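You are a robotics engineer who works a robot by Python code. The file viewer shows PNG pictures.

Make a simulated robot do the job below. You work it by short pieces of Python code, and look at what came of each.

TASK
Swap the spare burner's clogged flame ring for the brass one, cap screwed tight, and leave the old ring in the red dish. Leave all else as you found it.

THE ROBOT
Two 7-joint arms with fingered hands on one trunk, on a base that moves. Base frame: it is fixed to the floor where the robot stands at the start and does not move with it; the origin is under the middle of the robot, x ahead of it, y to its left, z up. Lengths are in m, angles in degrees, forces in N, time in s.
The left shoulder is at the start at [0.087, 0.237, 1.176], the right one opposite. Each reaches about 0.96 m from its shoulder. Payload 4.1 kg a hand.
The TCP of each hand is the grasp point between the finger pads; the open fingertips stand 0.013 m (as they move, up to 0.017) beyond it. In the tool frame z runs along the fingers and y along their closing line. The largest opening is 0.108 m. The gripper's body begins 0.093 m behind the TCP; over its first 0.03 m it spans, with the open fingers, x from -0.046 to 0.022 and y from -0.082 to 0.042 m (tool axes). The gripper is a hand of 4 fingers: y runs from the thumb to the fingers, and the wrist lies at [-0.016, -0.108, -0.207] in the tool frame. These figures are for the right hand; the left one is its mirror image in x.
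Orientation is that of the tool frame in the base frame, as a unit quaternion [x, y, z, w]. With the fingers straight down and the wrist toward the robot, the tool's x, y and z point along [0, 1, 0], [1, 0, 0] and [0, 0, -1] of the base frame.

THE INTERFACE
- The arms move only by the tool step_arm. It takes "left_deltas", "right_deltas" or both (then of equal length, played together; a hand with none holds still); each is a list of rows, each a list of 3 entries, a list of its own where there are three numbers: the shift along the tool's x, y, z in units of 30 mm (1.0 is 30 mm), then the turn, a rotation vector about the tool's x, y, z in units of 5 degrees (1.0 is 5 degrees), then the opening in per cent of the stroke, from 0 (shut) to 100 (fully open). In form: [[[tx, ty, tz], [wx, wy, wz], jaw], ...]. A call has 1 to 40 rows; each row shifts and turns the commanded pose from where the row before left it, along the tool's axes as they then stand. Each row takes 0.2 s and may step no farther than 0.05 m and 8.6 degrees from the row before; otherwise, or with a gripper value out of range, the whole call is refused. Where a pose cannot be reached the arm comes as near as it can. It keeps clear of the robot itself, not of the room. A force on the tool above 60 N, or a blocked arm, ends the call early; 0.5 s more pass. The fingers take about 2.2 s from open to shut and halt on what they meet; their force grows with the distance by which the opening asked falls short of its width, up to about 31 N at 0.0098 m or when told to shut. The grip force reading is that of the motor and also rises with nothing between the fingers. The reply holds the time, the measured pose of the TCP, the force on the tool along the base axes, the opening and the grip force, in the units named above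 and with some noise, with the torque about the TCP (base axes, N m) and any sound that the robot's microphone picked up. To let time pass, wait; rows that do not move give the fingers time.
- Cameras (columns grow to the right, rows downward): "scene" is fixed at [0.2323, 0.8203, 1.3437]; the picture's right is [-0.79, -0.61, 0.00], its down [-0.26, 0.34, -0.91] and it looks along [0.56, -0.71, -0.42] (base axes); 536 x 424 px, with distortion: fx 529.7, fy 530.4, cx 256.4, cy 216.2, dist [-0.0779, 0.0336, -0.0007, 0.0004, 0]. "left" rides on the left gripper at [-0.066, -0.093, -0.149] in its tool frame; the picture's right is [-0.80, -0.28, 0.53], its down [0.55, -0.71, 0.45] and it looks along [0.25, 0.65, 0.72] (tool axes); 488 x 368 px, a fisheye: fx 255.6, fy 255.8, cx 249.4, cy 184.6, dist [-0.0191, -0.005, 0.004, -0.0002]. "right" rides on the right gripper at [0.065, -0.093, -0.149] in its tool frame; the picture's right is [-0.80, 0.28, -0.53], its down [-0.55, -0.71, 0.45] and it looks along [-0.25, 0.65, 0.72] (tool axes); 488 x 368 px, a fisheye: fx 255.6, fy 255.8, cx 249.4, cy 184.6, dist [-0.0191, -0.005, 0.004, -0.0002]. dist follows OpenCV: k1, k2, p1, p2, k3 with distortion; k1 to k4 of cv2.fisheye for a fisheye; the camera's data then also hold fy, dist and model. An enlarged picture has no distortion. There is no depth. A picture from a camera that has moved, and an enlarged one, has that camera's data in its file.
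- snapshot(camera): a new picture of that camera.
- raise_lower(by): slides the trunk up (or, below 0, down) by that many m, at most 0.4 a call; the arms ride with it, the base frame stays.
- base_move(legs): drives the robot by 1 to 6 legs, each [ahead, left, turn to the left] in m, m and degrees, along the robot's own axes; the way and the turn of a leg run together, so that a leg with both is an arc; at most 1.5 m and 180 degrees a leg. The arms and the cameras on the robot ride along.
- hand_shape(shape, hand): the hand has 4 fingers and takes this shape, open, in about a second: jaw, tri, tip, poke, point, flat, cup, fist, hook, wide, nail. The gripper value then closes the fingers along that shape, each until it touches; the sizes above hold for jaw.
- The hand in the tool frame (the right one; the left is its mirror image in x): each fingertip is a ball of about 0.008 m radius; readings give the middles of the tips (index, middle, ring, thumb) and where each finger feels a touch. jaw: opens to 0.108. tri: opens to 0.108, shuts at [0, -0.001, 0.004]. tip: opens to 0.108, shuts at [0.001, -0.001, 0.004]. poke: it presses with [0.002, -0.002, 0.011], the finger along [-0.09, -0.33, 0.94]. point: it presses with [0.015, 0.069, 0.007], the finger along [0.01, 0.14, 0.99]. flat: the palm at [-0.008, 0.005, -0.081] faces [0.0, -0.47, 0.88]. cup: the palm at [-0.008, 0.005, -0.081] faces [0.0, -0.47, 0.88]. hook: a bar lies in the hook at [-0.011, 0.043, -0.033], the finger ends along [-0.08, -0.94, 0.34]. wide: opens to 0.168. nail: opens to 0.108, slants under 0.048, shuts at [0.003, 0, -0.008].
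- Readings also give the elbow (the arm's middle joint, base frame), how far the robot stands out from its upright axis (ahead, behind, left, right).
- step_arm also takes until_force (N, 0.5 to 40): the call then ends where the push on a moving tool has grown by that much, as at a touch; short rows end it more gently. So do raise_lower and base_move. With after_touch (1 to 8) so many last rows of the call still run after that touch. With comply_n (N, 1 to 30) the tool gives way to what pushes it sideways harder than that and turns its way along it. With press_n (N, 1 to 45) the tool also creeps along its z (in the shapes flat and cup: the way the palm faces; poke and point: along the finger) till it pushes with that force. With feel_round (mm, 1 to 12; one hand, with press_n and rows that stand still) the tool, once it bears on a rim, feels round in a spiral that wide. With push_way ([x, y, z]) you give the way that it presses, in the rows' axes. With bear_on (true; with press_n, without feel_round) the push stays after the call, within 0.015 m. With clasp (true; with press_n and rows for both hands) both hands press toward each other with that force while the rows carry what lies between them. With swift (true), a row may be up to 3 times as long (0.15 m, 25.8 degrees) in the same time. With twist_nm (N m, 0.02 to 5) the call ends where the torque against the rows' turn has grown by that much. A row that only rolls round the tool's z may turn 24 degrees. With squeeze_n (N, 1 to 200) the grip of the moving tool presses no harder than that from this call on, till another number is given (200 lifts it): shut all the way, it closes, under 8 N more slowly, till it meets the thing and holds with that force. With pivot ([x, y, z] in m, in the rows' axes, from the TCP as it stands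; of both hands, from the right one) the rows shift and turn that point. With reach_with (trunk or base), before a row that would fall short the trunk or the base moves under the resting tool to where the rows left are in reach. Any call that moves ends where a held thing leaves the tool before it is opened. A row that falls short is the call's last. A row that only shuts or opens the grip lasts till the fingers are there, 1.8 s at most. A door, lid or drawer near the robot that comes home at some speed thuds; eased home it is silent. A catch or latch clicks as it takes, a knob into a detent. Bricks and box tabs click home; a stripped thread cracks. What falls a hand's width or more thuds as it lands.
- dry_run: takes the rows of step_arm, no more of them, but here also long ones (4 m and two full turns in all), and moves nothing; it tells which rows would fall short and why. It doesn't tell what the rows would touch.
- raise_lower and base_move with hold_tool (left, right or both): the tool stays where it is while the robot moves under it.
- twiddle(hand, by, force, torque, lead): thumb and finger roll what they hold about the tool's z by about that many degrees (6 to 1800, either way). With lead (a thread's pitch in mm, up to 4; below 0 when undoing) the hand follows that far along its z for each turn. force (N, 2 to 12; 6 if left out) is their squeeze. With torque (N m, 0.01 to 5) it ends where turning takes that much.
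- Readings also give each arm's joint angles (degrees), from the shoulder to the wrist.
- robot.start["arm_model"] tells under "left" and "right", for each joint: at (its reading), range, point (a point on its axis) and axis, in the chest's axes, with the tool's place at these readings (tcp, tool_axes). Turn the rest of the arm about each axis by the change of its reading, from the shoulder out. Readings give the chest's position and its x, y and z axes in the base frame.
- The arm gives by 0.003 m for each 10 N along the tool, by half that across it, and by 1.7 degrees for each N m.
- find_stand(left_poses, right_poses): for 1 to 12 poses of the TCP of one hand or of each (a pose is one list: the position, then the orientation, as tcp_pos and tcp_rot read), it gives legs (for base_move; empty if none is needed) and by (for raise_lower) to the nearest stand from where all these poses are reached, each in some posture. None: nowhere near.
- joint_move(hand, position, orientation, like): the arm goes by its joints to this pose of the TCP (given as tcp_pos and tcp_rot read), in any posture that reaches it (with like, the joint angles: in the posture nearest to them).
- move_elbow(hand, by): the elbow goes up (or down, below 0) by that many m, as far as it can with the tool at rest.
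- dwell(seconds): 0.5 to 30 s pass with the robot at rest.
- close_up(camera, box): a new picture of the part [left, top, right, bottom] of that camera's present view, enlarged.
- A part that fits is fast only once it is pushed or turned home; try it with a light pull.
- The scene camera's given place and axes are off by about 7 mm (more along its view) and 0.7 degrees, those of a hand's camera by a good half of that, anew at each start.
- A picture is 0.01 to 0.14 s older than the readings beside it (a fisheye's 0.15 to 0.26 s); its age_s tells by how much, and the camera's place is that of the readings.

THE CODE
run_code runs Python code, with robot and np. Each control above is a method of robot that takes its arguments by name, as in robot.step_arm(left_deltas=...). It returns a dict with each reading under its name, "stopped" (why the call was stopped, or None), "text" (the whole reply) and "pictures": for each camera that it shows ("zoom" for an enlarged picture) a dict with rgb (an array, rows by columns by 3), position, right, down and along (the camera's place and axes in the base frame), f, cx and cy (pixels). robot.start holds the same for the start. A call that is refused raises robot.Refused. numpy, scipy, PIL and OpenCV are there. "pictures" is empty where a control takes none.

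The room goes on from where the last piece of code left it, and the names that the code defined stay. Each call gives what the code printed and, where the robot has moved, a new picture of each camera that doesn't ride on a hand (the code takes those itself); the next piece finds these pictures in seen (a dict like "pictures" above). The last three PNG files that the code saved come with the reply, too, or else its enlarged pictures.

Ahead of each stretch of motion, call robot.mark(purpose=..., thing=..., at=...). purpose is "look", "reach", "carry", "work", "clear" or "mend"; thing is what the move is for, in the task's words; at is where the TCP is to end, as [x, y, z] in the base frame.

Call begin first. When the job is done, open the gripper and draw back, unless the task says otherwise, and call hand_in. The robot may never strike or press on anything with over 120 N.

Request:
begin()

```text
The code runs in /workdir/runs/start0.
t: 0.0
left_tcp_pos: [0.6094, 0.2873, 1.0906]
left_tcp_rot: [0.707, 0.708, -0.001, -0.001]
left_ft_force: [0.0, 0.6, 0.0]
left_ft_torque: [0.02, -0.03, 0.01]
left_grip_width: 0.1079
left_grip_force: 0.1
left_shape: jaw
left_fingertips: [[-0.0087, 0.0604, 0.0038], [0.0101, 0.0622, 0.0037], [0.0282, 0.0624, 0.0003], [0.0068, -0.0616, 0.0016]]
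left_joint angles: [52.1, 62.7, -25.0, 126.9, 60.7, -100.3, 58.3]
left_elbow: [0.324, 0.5348, 1.1098]
right_tcp_pos: [0.5833, -0.3031, 1.1364]
right_tcp_rot: [0.707, 0.707, 0.0, -0.001]
right_ft_force: [0.2, 0.2, 1.8]
right_ft_torque: [-0.03, 0.01, 0.03]
right_grip_width: 0.1077
right_grip_force: 0.1
right_shape: jaw
right_fingertips: [[0.0094, 0.062, 0.0036], [-0.0107, 0.0617, 0.0042], [-0.0279, 0.0624, 0.0001], [-0.0071, -0.061, 0.0022]]
right_joint angles: [63.0, 75.5, -27.4, 107.1, -105.3, 92.0, -139.2]
right_elbow: [0.2925, -0.5596, 1.204]
trunk travel left (down, up): [-0.675, 0.265]
robot x, y, heading: [0.0009, -0.0001, 0.1]
stands out: [0.692, 0.289, 0.613, 0.641]
chest position: [0.0055, 0.0, 1.1673]
chest axes: [[1.0, 0.0, -0.0039], [0.0, 1.0, 0.0002], [0.0039, -0.0002, 1.0]]
at 0 s; pictures: scene
```

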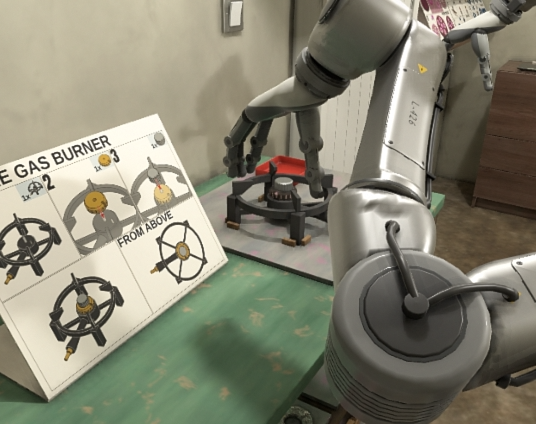

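```python
from PIL import Image
import json
def sv(p,name,scale=1):
    im=Image.fromarray(np.asarray(p['rgb']).astype(np.uint8))
    if scale!=1: im=im.resize((int(im.width*scale),int(im.height*scale)),Image.LANCZOS)
    im.save(name)
def meta(p):
    return {k:v for k,v in p.items() if k!='rgb'}
P={}
for c in ['scene','left','right']:
    r=robot.snapshot(camera=c)
    print(r['pictures'].keys())
    P[c]=r['pictures'][c]
    print(meta(P[c]))
    sv(P[c],c+'0.png',2)
print(robot.start.keys())
print(robot.start['arm_model'])
```

```text
dict_keys(['scene'])
{'position': array([0.2323, 0.8203, 1.3437]), 'right': array([-0.7897, -0.6135,  0.    ]), 'down': array([-0.2604,  0.3352, -0.9054]), 'along': array([ 0.5555, -0.715 , -0.4245]), 'f': 529.7, 'cx': 256.4, 'cy': 216.2, 'fy': 530.4, 'dist': array([-0.0779,  0.0336, -0.0007,  0.0004,  0.    ]), 'model': 'radial', 'age_s': 0.085}
dict_keys(['left'])
{'position': array([0.5166, 0.2207, 1.2395]), 'right': array([-0.2827, -0.7984, -0.5317]), 'down': array([-0.7072,  0.548 , -0.4467]), 'along': array([ 0.648 ,  0.2497, -0.7195]), 'f': 255.6, 'cx': 249.4, 'cy': 184.6, 'fy': 255.8, 'dist': array([-0.0191, -0.005 ,  0.004 , -0.0002]), 'model': 'fisheye', 'age_s': 0.219}
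dict_keys(['right'])
{'position': array([ 0.4915, -0.237 ,  1.2842]), 'right': array([ 0.2859, -0.7978,  0.5307]), 'down': array([-0.7055, -0.5501, -0.4469]), 'along': array([ 0.6485, -0.2467, -0.7201]), 'f': 255.6, 'cx': 249.4, 'cy': 184.6, 'fy': 255.8, 'dist': array([-0.0191, -0.005 ,  0.004 , -0.0002]), 'model': 'fisheye', 'age_s': 0.254}
dict_keys(['stopped', 'text', 't', 'left_tcp_pos', 'left_tcp_rot', 'left_ft_force', 'left_ft_torque', 'left_grip_width', 'left_grip_force', 'left_shape', 'left_fingertips', 'left_joint angles', 'left_elbow', 'right_tcp_pos', 'right_tcp_rot', 'right_ft_force', 'right_ft_torque', 'right_grip_width', 'right_grip_force', 'right_shape', 'right_fingertips', 'right_joint angles', 'right_elbow', 'trunk travel left (down, up)', 'robot x, y, heading', 'stands out', 'chest position', 'chest axes', 'pictures', 'arm_model'])
{'left': {'at': [52.13, 62.75, -24.98, 126.87, 60.69, -100.32, 58.29], 'range': [[-66.0, 170.0], [-23.0, 147.0], [-147.0, 147.0], [2.0, 144.0], [-164.0, 164.0], [-115.0, 115.0], [-172.0, 172.0]], 'point': [[0.0655, 0.1659, 0.0005], [0.0826, 0.237, 0.0086], [0.1462, 0.3299, -0.0141], [0.3195, 0.5329, -0.0537], [0.3804, 0.4566, -0.0025], [0.4923, 0.303, 0.1337], [0.5257, 0.303, 0.09]], 'axis': [[0.0011, -0.9554, -0.2953], [0.6109, -0.2331, 0.7566], [-0.5535, -0.8091, 0.1976], [0.2551, -0.3906, -0.8845], [-0.3021, 0.8368, -0.4566], [-0.676, -0.5258, -0.5163], [-0.6071, 0.0003, 0.7946]], 'slides': [False, False, False, False, False, False, False], 'tcp': [0.6019, 0.2868, -0.0726], 'tool_axes': [[0.0001, 1.0, -0.0004], [1.0, -0.0001, 0.0066], [0.0066, -0.0004, -1.0]]}, 'right': {'at': [63.0, 75.55, -27.38, 107.1, -105.32, 92.01, -139.2], 'range': [[-66.0, 170.0], [-23.0, 147.0], [-147.0, 147.0], [2.0, 144.0], [-164.0, 164.0], [-115.0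, 115.0], [-172.0, 172.0]], 'point': [[0.0655, -0.1654, 0.0006], [0.0848, -0.2355, 0.012], [0.1385, -0.337, 0.015], [0.2874, -0.5609, 0.0383], [0.3696, -0.5147, 0.0953], [0.4658, -0.3187, 0.1788], [0.4992, -0.3187, 0.1351]], 'axis': [[-0.0012, -0.9553, 0.2957], [-0.4507, -0.2635, -0.8529], [0.4673, -0.8837, 0.026], [-0.4681, -0.2223, 0.8553], [0.5795, 0.6534, 0.487], [-0.5197, 0.7566, -0.3967], [0.6071, 0.0003, -0.7947]], 'slides': [False, False, False, False, False, False, False], 'tcp': [0.5754, -0.3024, -0.0274], 'tool_axes': [[-0.0006, 1.0, 0.0], [1.0, 0.0006, 0.0066], [0.0066, 0.0, -1.0]]}}
at 0 s; pictures: scene0.png, left0.png, right0.png
```

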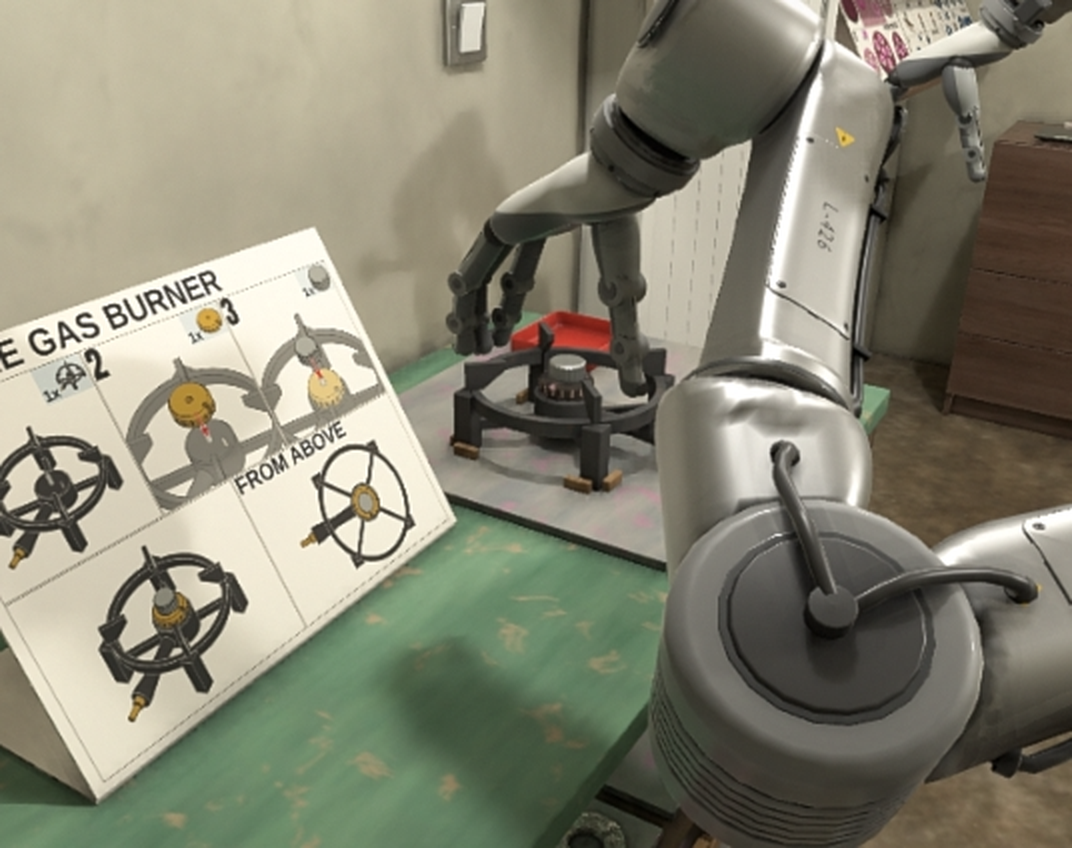

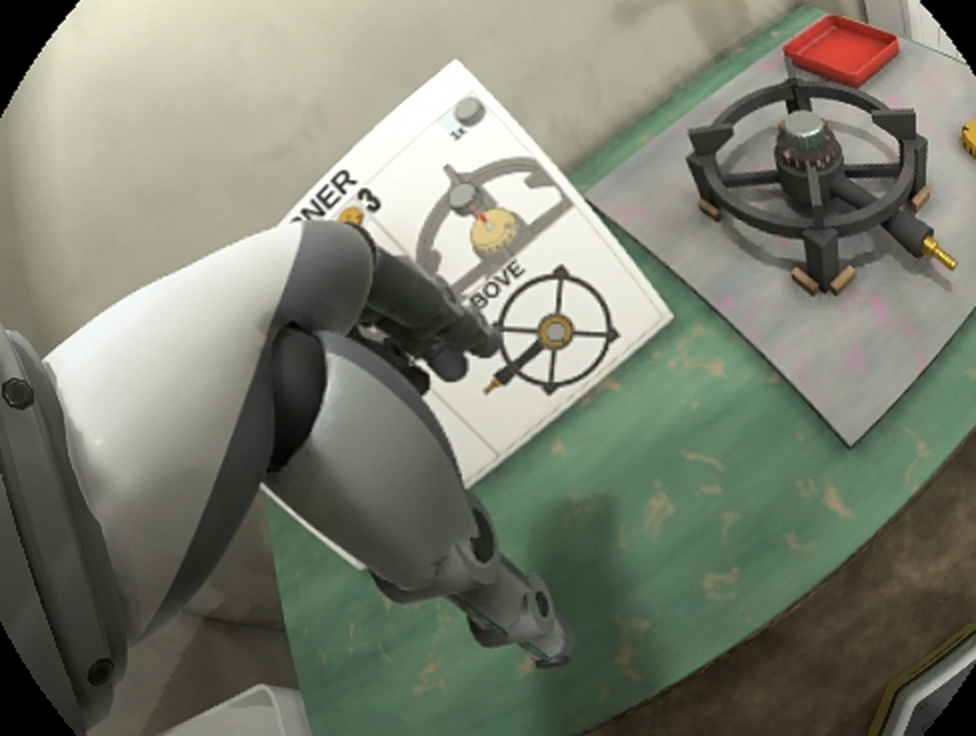

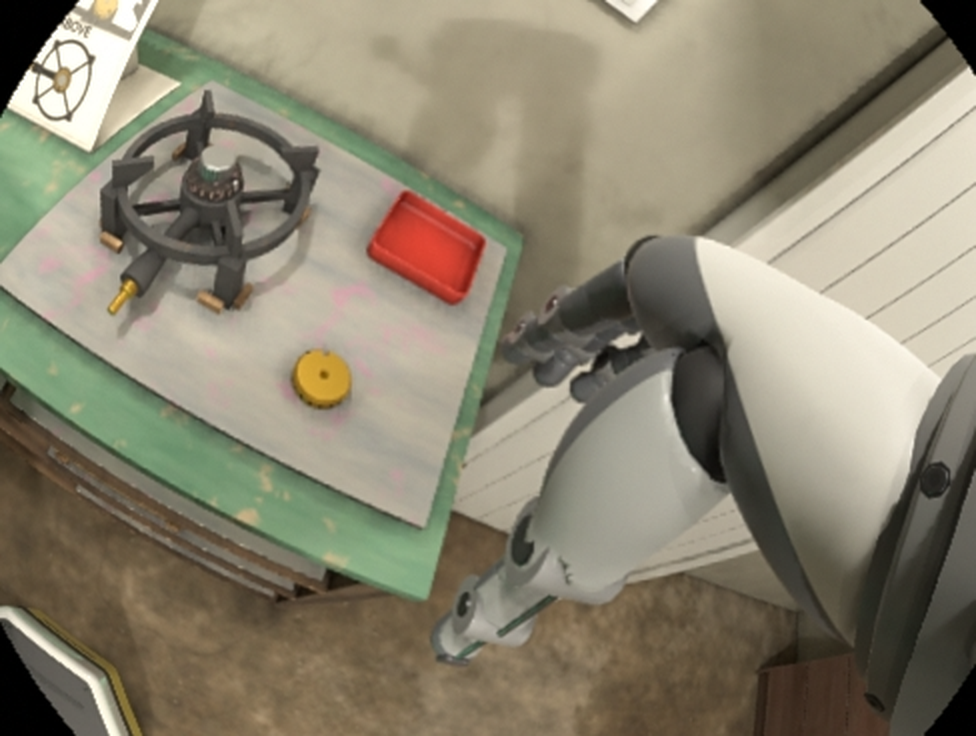

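```python
def cu(cam,box,name):
    r=robot.close_up(camera=cam,box=box)
    p=r['pictures']['zoom']
    sv(p,name)
    print(name,p['rgb'].shape,meta(p))
    return p
Z={}
Z['s_card']=cu('scene',[0,105,240,405],'a.png')
Z['s_b']=cu('scene',[215,140,345,260],'b.png')
Z['s_c']=cu('scene',[55,125,205,260],'c.png')
```

```text
a.png (421, 536, 3) {'position': array([0.2323, 0.8203, 1.3437]), 'right': array([-0.7897, -0.6135,  0.    ]), 'down': array([-0.2604,  0.3352, -0.9054]), 'along': array([ 0.5555, -0.715 , -0.4245]), 'f': 727.0, 'cx': 398.9, 'cy': 155.2, 'age_s': 0.085}
b.png (421, 536, 3) {'position': array([0.2323, 0.8203, 1.3437]), 'right': array([-0.7897, -0.6135,  0.    ]), 'down': array([-0.2604,  0.3352, -0.9054]), 'along': array([ 0.5555, -0.715 , -0.4245]), 'f': 1856.5, 'cx': 184.8, 'cy': 267.3, 'age_s': 0.085}
c.png (421, 536, 3) {'position': array([0.2323, 0.8203, 1.3437]), 'right': array([-0.7897, -0.6135,  0.    ]), 'down': array([-0.2604,  0.3352, -0.9054]), 'along': array([ 0.5555, -0.715 , -0.4245]), 'f': 1634.1, 'cx': 662.1, 'cy': 284.4, 'age_s': 0.085}
at 0 s; pictures: a.png, b.png, c.png
```

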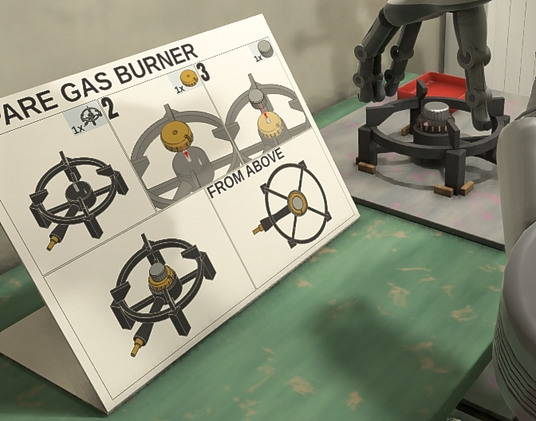

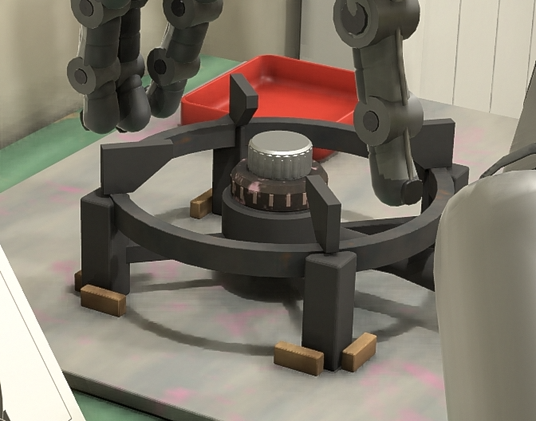

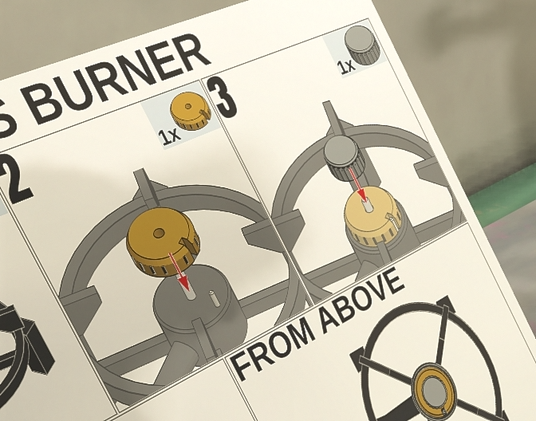

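```python
Z['l_b']=cu('left',[365,35,445,115],'a.png')
Z['r_b']=cu('right',[70,55,145,130],'b.png')
Z['r_r']=cu('right',[130,160,190,220],'c.png')
```

```text
a.png (488, 488, 3) {'position': array([0.5166, 0.2207, 1.2395]), 'right': array([-0.2827, -0.7984, -0.5317]), 'down': array([-0.7072,  0.548 , -0.4467]), 'along': array([ 0.648 ,  0.2497, -0.7195]), 'f': 709.2, 'cx': -356.8, 'cy': 673.6, 'age_s': 0.219}
b.png (488, 488, 3) {'position': array([ 0.4915, -0.237 ,  1.2842]), 'right': array([ 0.2859, -0.7978,  0.5307]), 'down': array([-0.7055, -0.5501, -0.4469]), 'along': array([ 0.6485, -0.2467, -0.7201]), 'f': 907.6, 'cx': 889.3, 'cy': 669.7, 'age_s': 0.254}
c.png (488, 488, 3) {'position': array([ 0.4915, -0.237 ,  1.2842]), 'right': array([ 0.2859, -0.7978,  0.5307]), 'down': array([-0.7055, -0.5501, -0.4469]), 'along': array([ 0.6485, -0.2467, -0.7201]), 'f': 1782.4, 'cx': 909.9, 'cy': 202.0, 'age_s': 0.254}
at 0 s; pictures: a.png, b.png, c.png
```

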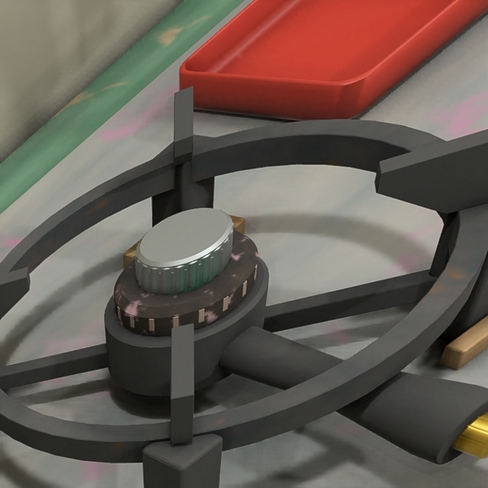

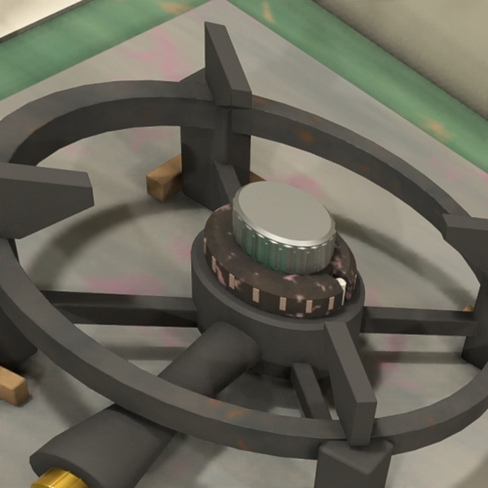

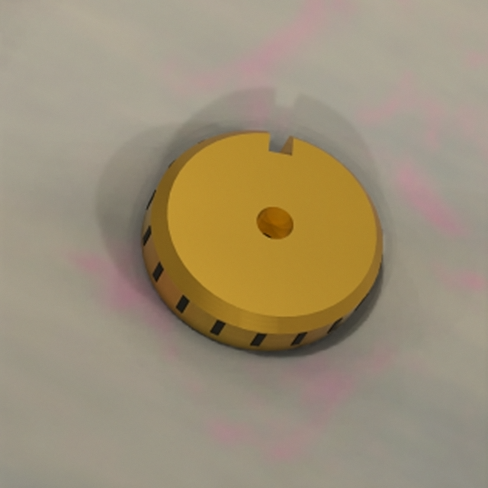

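```python
Z['s_c2']=cu('scene',[75,180,130,245],'a.png')
Z['r_b2']=cu('right',[88,70,128,110],'b.png')
Z['s_b2']=cu('scene',[255,165,315,215],'c.png')
```

```text
a.png (421, 536, 3) {'position': array([0.2323, 0.8203, 1.3437]), 'right': array([-0.7897, -0.6135,  0.    ]), 'down': array([-0.2604,  0.3352, -0.9054]), 'along': array([ 0.5555, -0.715 , -0.4245]), 'f': 3406.3, 'cx': 1265.2, 'cy': 234.1, 'age_s': 0.085}
b.png (488, 488, 3) {'position': array([ 0.4915, -0.237 ,  1.2842]), 'right': array([ 0.2859, -0.7978,  0.5307]), 'down': array([-0.7055, -0.5501, -0.4469]), 'along': array([ 0.6485, -0.2467, -0.7201]), 'f': 1752.4, 'cx': 1425.5, 'cy': 1037.4, 'age_s': 0.254}
c.png (421, 536, 3) {'position': array([0.2323, 0.8203, 1.3437]), 'right': array([-0.7897, -0.6135,  0.    ]), 'down': array([-0.2604,  0.3352, -0.9054]), 'along': array([ 0.5555, -0.715 , -0.4245]), 'f': 4461.2, 'cx': 26.7, 'cy': 431.3, 'age_s': 0.085}
at 0 s; pictures: a.png, b.png, c.png
```

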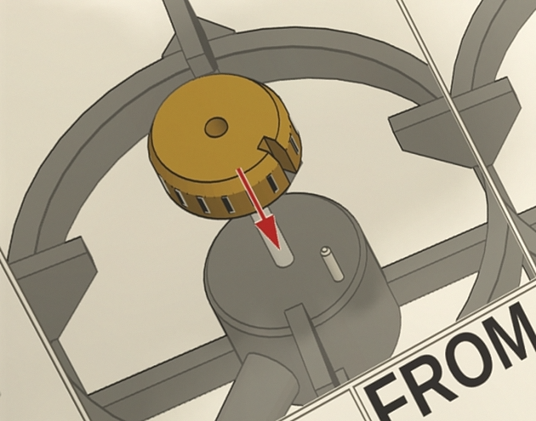

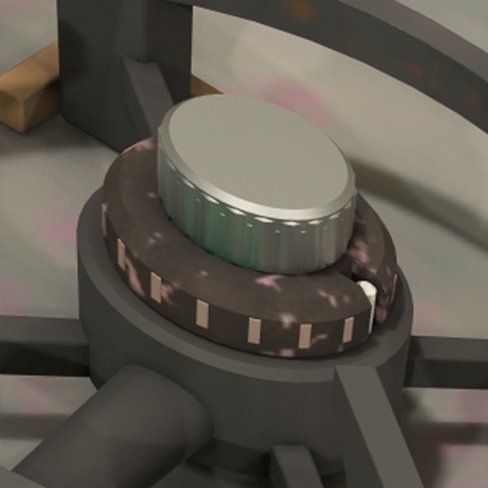

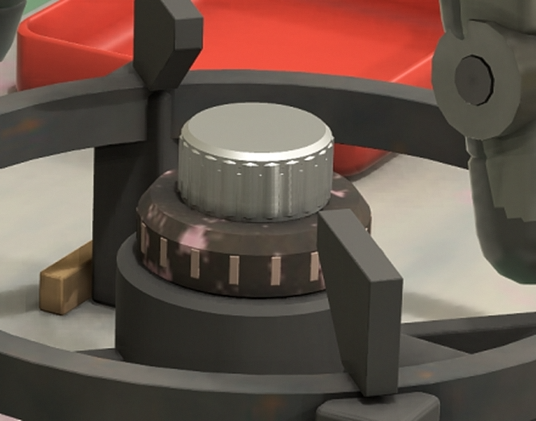

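```python
import cv2
from scipy.spatial.transform import Rotation as Rot
from scipy.optimize import least_squares
np.set_printoptions(precision=4,suppress=True,linewidth=160)
def camR(p):
    R=np.array([p['right'],p['down'],p['along']],float).T
    u,s,vt=np.linalg.svd(R); return u@vt
def Kof(p):
    return np.array([[p['f'],0,p['cx']],[0,p.get('fy',p['f']),p['cy']],[0,0,1.]])
def ray(p,uv):
    uv=np.array(uv,float).reshape(-1,1,2)
    m=p.get('model')
    if m=='fisheye': n=cv2.fisheye.undistortPoints(uv,Kof(p),np.array(p['dist'],float))
    elif m=='radial': n=cv2.undistortPoints(uv,Kof(p),np.array(p['dist'],float))
    else: n=(uv-[p['cx'],p['cy']])/p['f']
    n=n.reshape(-1,2); d=np.c_[n,np.ones(len(n))]@camR(p).T
    d/=np.linalg.norm(d,axis=1)[:,None]
    return d[0] if len(d)==1 else d
def proj(p,X):
    X=np.array(X,float).reshape(-1,3); c=(X-p['position'])@camR(p)
    m=p.get('model')
    if m=='fisheye':
        r=np.hypot(c[:,0],c[:,1]); th=np.arctan2(r,c[:,2]); k=p['dist']
        td=th*(1+k[0]*th**2+k[1]*th**4+k[2]*th**6+k[3]*th**8)
        n=c[:,:2]*(td/np.maximum(r,1e-9))[:,None]
    elif m=='radial':
        n=c[:,:2]/c[:,2:]; k=p['dist']; r2=(n**2).sum(1); x,y=n.T
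        f=1+k[0]*r2+k[1]*r2**2+k[4]*r2**3
        n=np.c_[x*f+2*k[2]*x*y+k[3]*(r2+2*x*x), y*f+k[2]*(r2+2*y*y)+2*k[3]*x*y]
    else: n=c[:,:2]/c[:,2:]
    return n*[p['f'],p.get('fy',p['f'])]+[p['cx'],p['cy']]
def tri(*obs):
    A=np.zeros((3,3));b=np.zeros(3)
    for p,uv in obs:
        d=ray(p,uv);M=np.eye(3)-np.outer(d,d);A+=M;b+=M@p['position']
    X=np.linalg.solve(A,b)
    res=[np.linalg.norm(np.cross(ray(p,uv),X-p['position'])) for p,uv in obs]
    return X,np.array(res)
def onz(p,uv,z):
    d=np.atleast_2d(ray(p,uv)); t=(z-p['position'][2])/d[:,2]
    X=p['position']+d*t[:,None]
    return X[0] if len(X)==1 else X
def ortho(p,c,z,half,n=700):
    # top view: up = +x, left = +y
    g=np.linspace(half,-half,n); XX,YY=np.meshgrid(c[0]+g,c[1]+g,indexing='ij')
    uv=proj(p,np.c_[XX.ravel(),YY.ravel(),np.full(XX.size,z)]).reshape(n,n,2).astype(np.float32)
    return cv2.remap(np.asarray(p['rgb']).astype(np.uint8),uv[...,0],uv[...,1],cv2.INTER_CUBIC)
print('cap',tri((Z['s_b2'],(256,128)),(Z['r_b2'],(258,152)),(Z['l_b'],(185,236))))
print('cap LR',tri((Z['r_b2'],(258,152)),(Z['l_b'],(185,236))))
print('cap SR',tri((Z['s_b2'],(256,128)),(Z['r_b2'],(258,152))))
print('nozzle',tri((P['left'],(955/2,265/2)),(P['right'],(112/2,311/2))))
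print('mat corner',tri((P['left'],(850/2,444/2)),(P['right'],(-3/2,270/2))))
```

```text
cap (array([ 0.8115, -0.016 ,  0.9503]), array([0.0011, 0.0006, 0.0007]))
cap LR (array([ 0.8111, -0.0161,  0.9513]), array([0.0001, 0.0001]))
cap SR (array([ 0.8116, -0.0156,  0.9499]), array([0.0008, 0.0008]))
nozzle (array([ 0.6479, -0.0364,  0.8969]), array([0.0008, 0.0008]))
mat corner (array([0.6088, 0.1214, 0.859 ]), array([0.0054, 0.0054]))
at 0 s; pictures: none, as the robot has not moved
```

```python
Z['l_ring']=cu('left',[440,35,488,95],'a.png')
Z['l_dish']=cu('left',[385,0,460,55],'b.png')
Z['r_dish']=cu('right',[175,85,255,165],'c.png')
```

```text
a.png (488, 488, 3) {'position': array([0.5166, 0.2207, 1.2395]), 'right': array([-0.2827, -0.7984, -0.5317]), 'down': array([-0.7072,  0.548 , -0.4467]), 'along': array([ 0.648 ,  0.2497, -0.7195]), 'f': 291.5, 'cx': -137.4, 'cy': 625.0, 'age_s': 0.219}
b.png (488, 488, 3) {'position': array([0.5166, 0.2207, 1.2395]), 'right': array([-0.2827, -0.7984, -0.5317]), 'down': array([-0.7072,  0.548 , -0.4467]), 'along': array([ 0.648 ,  0.2497, -0.7195]), 'f': 322.8, 'cx': -204.5, 'cy': 692.1, 'age_s': 0.219}
c.png (488, 488, 3) {'position': array([ 0.4915, -0.237 ,  1.2842]), 'right': array([ 0.2859, -0.7978,  0.5307]), 'down': array([-0.7055, -0.5501, -0.4469]), 'along': array([ 0.6485, -0.2467, -0.7201]), 'f': 1399.3, 'cx': 449.9, 'cy': 595.6, 'age_s': 0.254}
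at 0 s; pictures: a.png, b.png, c.png
```

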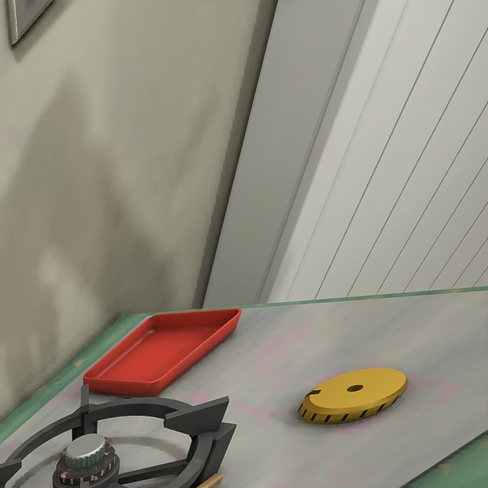

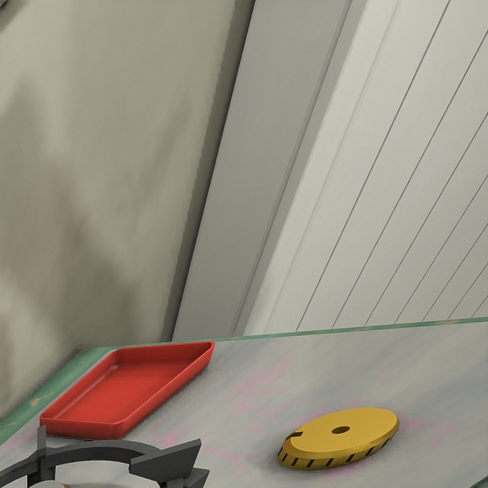

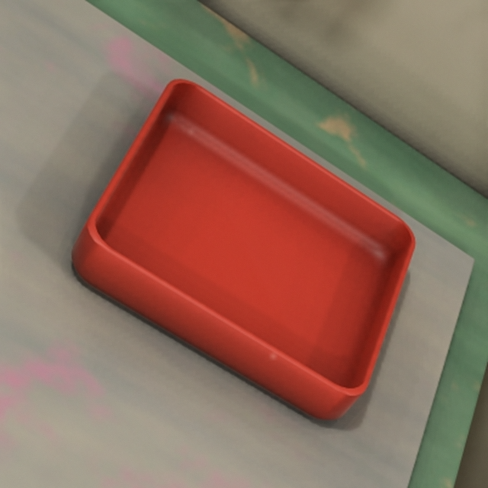

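```python
Z['l_all']=cu('left',[338,30,485,160],'a.png')
Z['r_all']=cu('right',[40,40,170,165],'b.png')
Z['l_card']=cu('left',[235,125,320,205],'c.png')
```

```text
a.png (488, 488, 3) {'position': array([0.5166, 0.2207, 1.2395]), 'right': array([-0.2827, -0.7984, -0.5317]), 'down': array([-0.7072,  0.548 , -0.4467]), 'along': array([ 0.648 ,  0.2497, -0.7195]), 'f': 238.8, 'cx': -24.3, 'cy': 511.9, 'age_s': 0.219}
b.png (488, 488, 3) {'position': array([ 0.4915, -0.237 ,  1.2842]), 'right': array([ 0.2859, -0.7978,  0.5307]), 'down': array([-0.7055, -0.5501, -0.4469]), 'along': array([ 0.6485, -0.2467, -0.7201]), 'f': 484.3, 'cx': 643.8, 'cy': 485.2, 'age_s': 0.254}
c.png (488, 488, 3) {'position': array([0.5166, 0.2207, 1.2395]), 'right': array([-0.2827, -0.7984, -0.5317]), 'down': array([-0.7072,  0.548 , -0.4467]), 'along': array([ 0.648 ,  0.2497, -0.7195]), 'f': 1405.6, 'cx': 80.3, 'cy': 357.6, 'age_s': 0.219}
at 0 s; pictures: a.png, b.png, c.png
```

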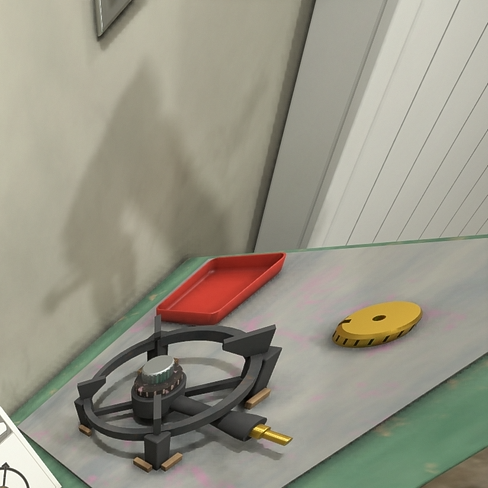

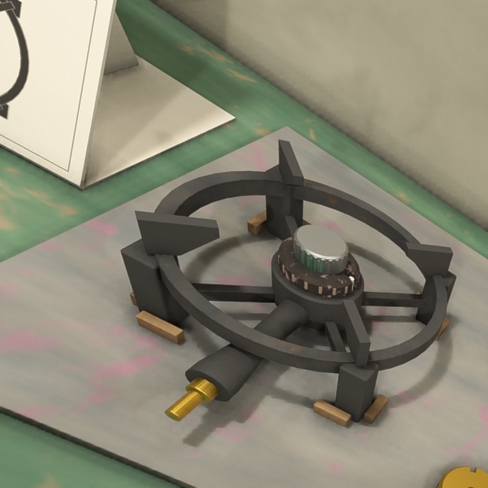

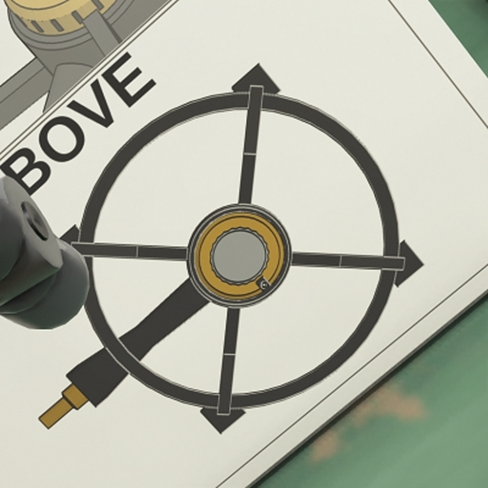

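```python
print('brass top',tri((Z['r_r'],(275,223)),(Z['l_ring'],(355,388)),(Z['l_dish'],(341,429.5))))
print('mat far-left corner',tri((Z['r_all'],(287,126)),(P['left'],(582/2,196/2))))
print('dish corners',tri((Z['r_dish'],(90,232)),(Z['l_dish'],(119,424))),tri((Z['r_dish'],(360,392)),(Z['l_dish'],(213,343))),tri((Z['r_dish'],(178,80)),(Z['l_dish'],(42,417))),tri((Z['r_dish'],(413,238)),(Z['l_dish'],(118,350))))
# prong inner-top tips
print('prong near-left', tri((Z['l_b'],(183,326)),(Z['r_b'],(91,176))), tri((Z['l_b'],(183,326)),(Z['s_b2'],(334,210))))
print('prong near-right', tri((Z['l_b'],(378,168)),(Z['r_b'],(334,323))))
print('leg foot',tri((Z['s_b'],(317,376)),(Z['l_all'],(152,471))))
Image.fromarray(ortho(Z['r_b2'],[0.8113,-0.016],0.9505,0.04)).save('a.png')
Image.fromarray(ortho(Z['r_all'],[0.8113,-0.016],0.9505,0.15)).save('b.png')
Image.fromarray(ortho(P['right'],[0.75,-0.1],0.865,0.35)).save('c.png')
```

```text
brass top (array([ 0.7306, -0.2232,  0.8789]), array([0.0004, 0.0002, 0.0002]))
mat far-left corner (array([1.0164, 0.1723, 0.8578]), array([0.0004, 0.0004]))
dish corners (array([ 0.8986, -0.1825,  0.8863]), array([0.0003, 0.0003])) (array([ 0.9152, -0.3036,  0.8867]), array([0.0008, 0.0008])) (array([ 1.0055, -0.1701,  0.8874]), array([0.0001, 0.0001])) (array([ 1.022 , -0.2918,  0.8855]), array([0.0014, 0.0014]))
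prong near-left (array([0.7615, 0.0244, 0.9565]), array([0.0009, 0.0009])) (array([0.7631, 0.022 , 0.9524]), array([0.0006, 0.0006]))
prong near-right (array([ 0.7715, -0.0672,  0.956 ]), array([0.0008, 0.0008]))
leg foot (array([0.7287, 0.0587, 0.8515]), array([0.0021, 0.0021]))
at 0 s; pictures: a.png, b.png, c.png
```

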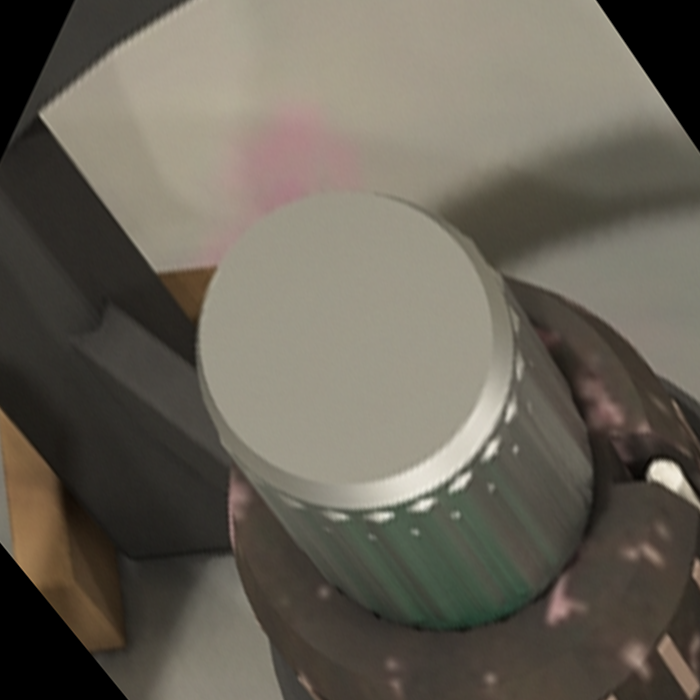

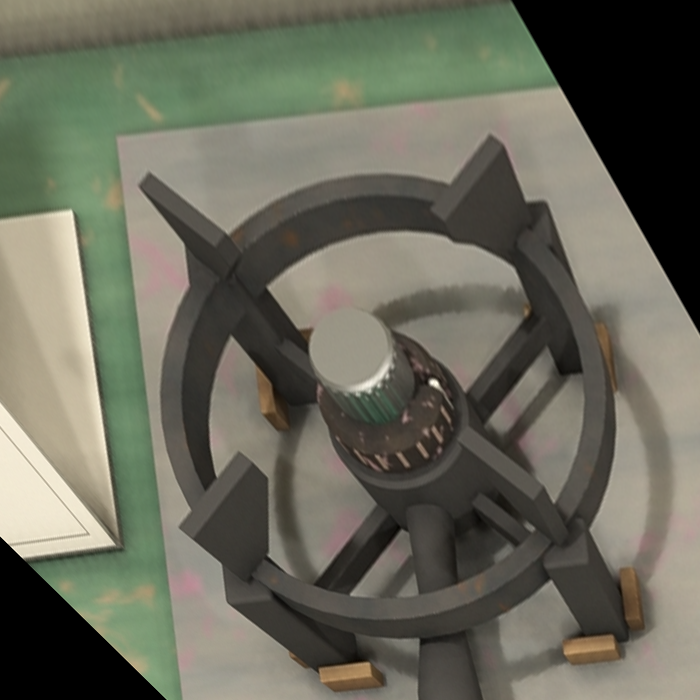

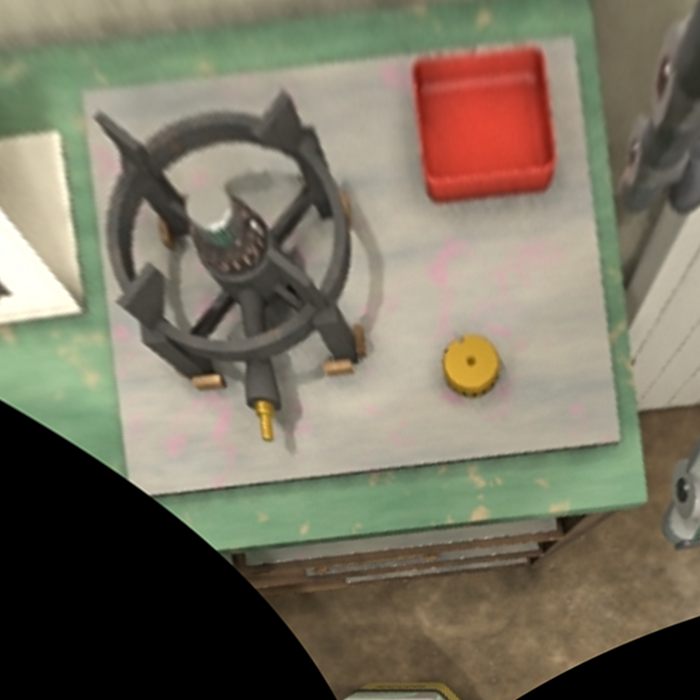

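```python
def circ(c,r,z,n=120):
    a=np.linspace(0,2*np.pi,n); return np.c_[c[0]+r*np.cos(a),c[1]+r*np.sin(a),np.full(n,z)]
def overlay(p,curves,name=None,s=2,pts=()):
    im=cv2.resize(np.asarray(p['rgb']).astype(np.uint8),None,fx=s,fy=s,interpolation=cv2.INTER_CUBIC)
    cols=[(255,0,0),(0,255,0),(0,128,255),(255,255,0),(255,0,255),(0,255,255)]
    for i,C in enumerate(curves):
        uv=(proj(p,C)+0.5)*s-0.5
        cv2.polylines(im,[np.round(uv*16).astype(np.int32)],False,cols[i%6],1,cv2.LINE_AA,4)
    for X in pts:
        uv=(proj(p,X)[0]+0.5)*s-0.5
        cv2.circle(im,tuple(np.round(uv*16).astype(int)),48,(255,0,0),1,cv2.LINE_AA,4)
    if name: Image.fromarray(im).save(name)
    return im
C=np.array([0.8123,-0.0152])
cur=[circ(C,0.017,0.9505),circ(C,0.019,0.9325),circ(C,0.028,0.9285),circ(C,0.028,0.9145),circ(C,0.034,0.9125)]
overlay(Z['r_b2'],cur,'a.png')
overlay(Z['s_b2'],cur,'b.png')
B=np.array([0.7306,-0.2232])
overlay(Z['r_r'],[circ(B,0.024,0.8789),circ(B,0.028,0.875),circ(B,0.028,0.861),circ(B,0.004,0.8789)],'c.png')
for uv in [(269,152),(292,154),(270,133),(294,137)]:
    X=onz(Z['r_r'],uv,0.8789); d=X[:2]-B; print(X,np.hypot(*d),np.degrees(np.arctan2(d[1],d[0])))
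```

```text
[ 0.7466 -0.2119  0.8789] 0.019589977201946242 35.2215724740873
[ 0.7497 -0.2167  0.8789] 0.02021514983209017 18.813150681932974
[ 0.7515 -0.2093  0.8789] 0.02512671133399955 33.580166599325906
[ 0.7544 -0.2146  0.8789] 0.025283415875419504 19.929053244741404
at 0 s; pictures: a.png, b.png, c.png
```

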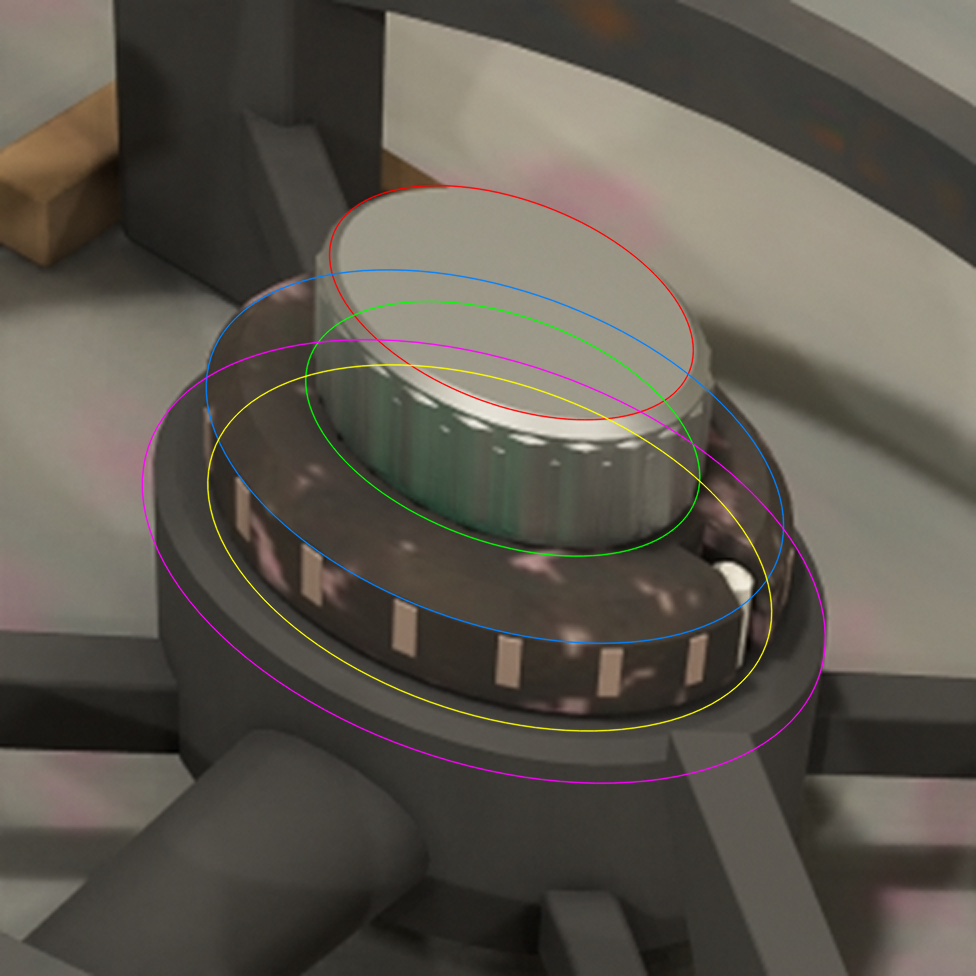

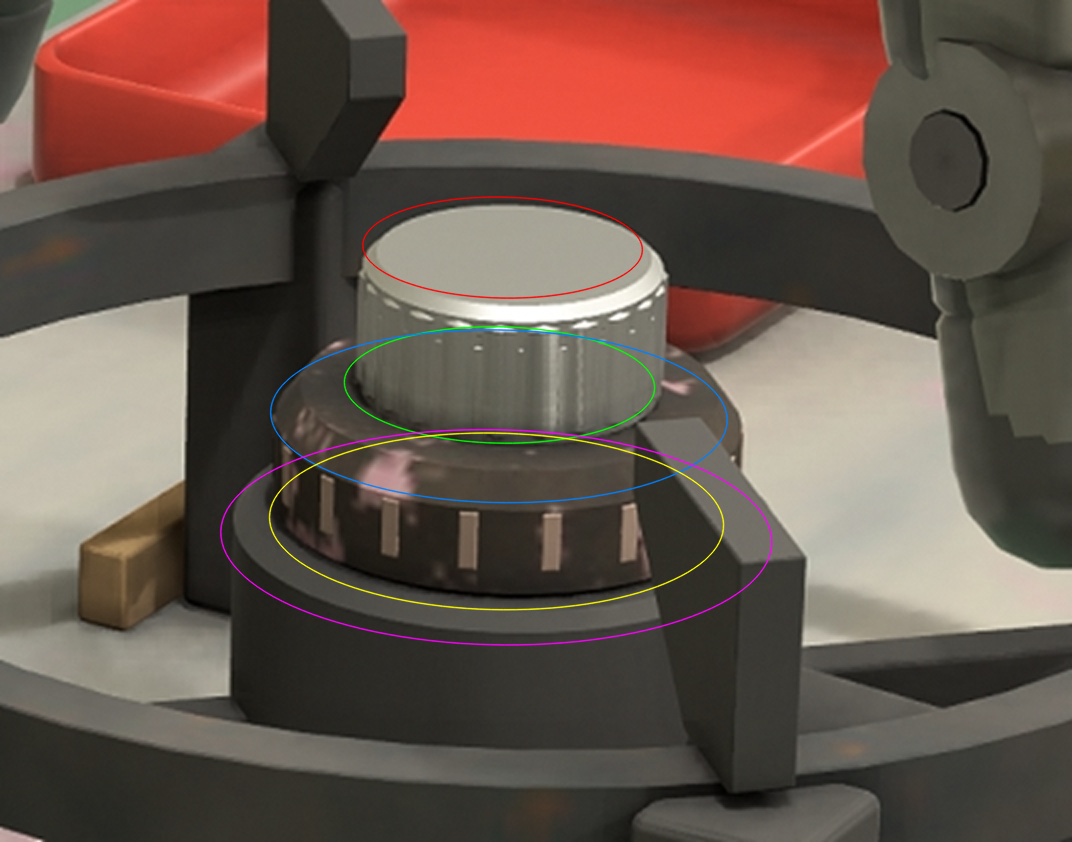

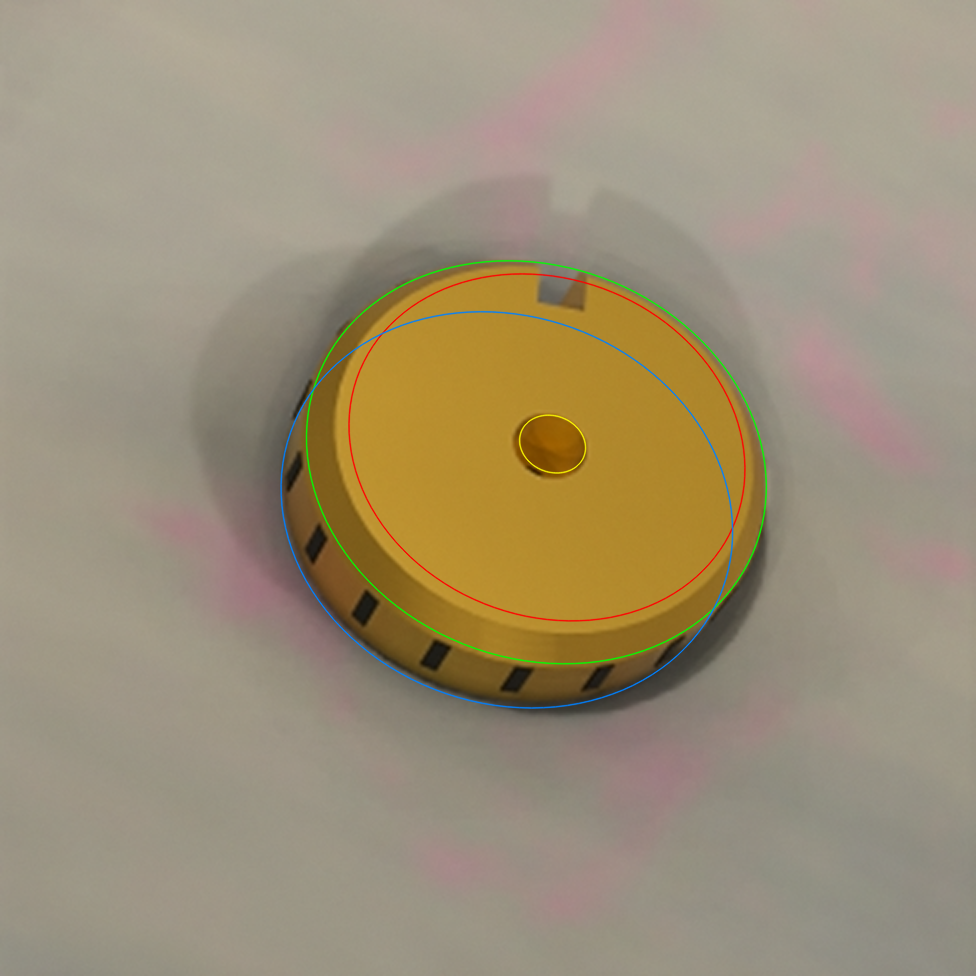

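```python
AM=robot.start['arm_model']
S=robot.start
def fk(hand,q,st=None,allpts=False):
    st=st or S
    m=AM[hand]; R=np.eye(3); t=np.zeros(3); pts=[]
    for i in range(7):
        a=np.array(m['axis'][i]); a/=np.linalg.norm(a); p=np.array(m['point'][i])
        pts.append(R@p+t)
        Ri=Rot.from_rotvec(a*np.radians(q[i]-m['at'][i])).as_matrix()
        t=t+R@(p-Ri@p); R=R@Ri
    Cx=np.array(st['chest axes']).T; cp=np.array(st['chest position'])
    pos=Cx@(R@np.array(m['tcp'])+t)+cp
    Rt=Cx@R@np.array(m['tool_axes']).T
    if allpts: return pos,Rt,np.array(pts)@Cx.T+cp
    return pos,Rt
def Rdown(yaw):
    y=np.array([np.cos(np.radians(yaw)),np.sin(np.radians(yaw)),0]); z=np.array([0,0,-1.]); return np.array([np.cross(y,z),y,z]).T
def ik(hand,pos,R,q0,st=None,w=0.0005):
    lo,hi=np.array(AM[hand]['range']).T
    def f(q):
        p,Rt=fk(hand,q,st)
        return np.r_[(p-pos)*10,Rot.from_matrix(Rt@R.T).as_rotvec(),w*np.radians(q-q0)]
    r=least_squares(f,np.clip(q0,lo+3.1,hi-3.1),bounds=(lo+3,hi-3))
    e=f(r.x); return r.x,np.linalg.norm(e[:3])/10,np.degrees(np.linalg.norm(e[3:6]))
for h in ['left','right']:
    print(fk(h,np.array(S[h+'_joint angles']))[0],S[h+'_tcp_pos'])
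print('card corner top',tri((P['left'],(457/2,59/2)),(P['scene'],(315/2,228/2))))
print('card corner bottom',tri((P['left'],(673/2,318/2)),(P['scene'],(456/2,521/2)),(P['right'],(90/2,150/2))))
print('table front edge',onz(P['right'],[(430/2,600/2),(100/2,440/2)],0.853),onz(P['left'],[(700/2,670/2),(950/2,470/2)],0.853))
print('table back',onz(P['right'],[(522/2,235/2),(150/2,30/2)],0.853))
for dx in [0,0.12]:
  st=dict(S); st['chest position']=np.array(S['chest position'])+[dx,0,0]
  for h in ['left','right']:
    print('dx',dx,h)
    for sgn in [1,-1]:
        q=np.array(S[h+'_joint angles'])
        for yaw in range(0,sgn*211,sgn*30):
            q,e,a=ik(h,np.array([0.812,-0.015,0.945]),Rdown(yaw),q,st,w=0.003)
            print('  ',yaw,q.round(0),round(e,4),round(a,1))
            if e>0.005 or a>3: break
```

```text
[0.607  0.2863 1.0919] [0.6094, 0.2873, 1.0906]
[ 0.5808 -0.3019  1.1373] [0.5833, -0.3031, 1.1364]
card corner top (array([0.9369, 0.1993, 1.1115]), array([0.0005, 0.0005]))
card corner bottom (array([0.7967, 0.1793, 0.8536]), array([0.0017, 0.0002, 0.0016]))
table front edge [[ 0.6021 -0.4065  0.853 ]
 [ 0.5651 -0.0868  0.853 ]] [[0.5169 0.2979 0.853 ]
 [0.5375 0.0647 0.853 ]]
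table back [[ 1.13   -0.3388  0.853 ]
 [ 1.0517  0.3657  0.853 ]]
dx 0 left
   0 [ 73.  17. -56.  67.  37. -78.  60.] 0.0 0.0
   30 [ 77.   8. -57.  54.  31. -92.  84.] 0.0 0.0
   60 [  97.   -5. -109.   21.   88.  -85.  106.] 0.0007 0.9
   90 [  97.   -5. -104.   21.   90.  -91.  131.] 0.0095 12.6
   0 [ 73.  17. -56.  67.  37. -78.  60.] 0.0 0.0
   -30 [ 72.  21. -53.  68.  53. -66.  27.] 0.0 0.0
   -60 [ 75.  18. -45.  54.  74. -67. -18.] 0.0 0.0
   -90 [ 87.   9. -41.  21.  91. -76. -67.] 0.0033 4.4
dx 0 right
   0 [  77.   23.  -48.   54. -137.   73. -139.] 0.0 0.0
   30 [  87.   31.  -83.   51.  -90.   46. -169.] 0.0011 2.5
   60 [  96.   36. -103.   64.  -90.   25. -169.] 0.0087 24.8
   0 [  77.   23.  -48.   54. -137.   73. -139.] 0.0 0.0
   -30 [  82.   16.  -50.   45. -147.   87. -111.] 0.0 0.0
   -60 [  94.   -1.  -38.    7. -161.   87.  -96.] 0.0003 0.4
   -90 [  94.   -1.  -35.    6. -161.   94.  -71.] 0.0091 12.1
dx 0.12 left
   0 [ 64.  23. -56.  98.  33. -95.  72.] 0.0 0.0
   30 [  68.   16.  -58.   90.   30. -112.   97.] 0.0 0.0
   60 [  86.   17.  -78.   80.   62. -112.  136.] 0.0 0.0
   90 [  95.   10.  -88.   61.   87. -112.  157.] 0.0 0.0
   120 [ 101.   -7. -114.   22.  122. -112.  161.] 0.0005 0.8
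   150 [ 101.   -9. -144.   10.  161. -112.  169.] 0.0045 13.6
   0 [ 64.  23. -56.  98.  33. -95.  72.] 0.0 0.0
   -30 [ 63.  29. -54. 100.  45. -78.  44.] 0.0 0.0
   -60 [ 64.  30. -49.  94.  66. -71.   7.] 0.0 0.0
   -90 [ 67.  26. -43.  80.  86. -79. -33.] 0.0 0.0
   -120 [ 75.  18. -41.  59.  96. -96. -68.] 0.0 0.0
   -150 [  89.    4.  -40.   21.   91. -112. -111.] 0.0007 0.9
   -180 [  95.    3.  -76.   21.  115. -112. -139.] 0.0046 6.5
dx 0.12 right
   0 [  70.   31.  -49.   87. -138.   88. -122.] 0.0 0.0
   30 [  66.   35.  -46.   84. -124.   72. -156.] 0.0 0.0
   60 [  95.   45.  -98.   84.  -90.   31. -169.] 0.0042 12.8
   0 [  70.   31.  -49.   87. -138.   88. -122.] 0.0 0.0
   -30 [  73.   24.  -50.   81. -146.  106.  -97.] 0.0 0.0
   -60 [  85.   20.  -64.   64. -132.  112.  -69.] 0.0 0.0
   -90 [  94.   12.  -82.   41. -108.  112.  -48.] 0.0 0.0
   -120 [ 100.   -1. -144.   12.  -39.  112.  -40.] 0.0002 0.3
   -150 [  99.    3. -144.   13.  -24.  112.  -12.] 0.0041 6.1
at 0 s; pictures: none, as the robot has not moved
```

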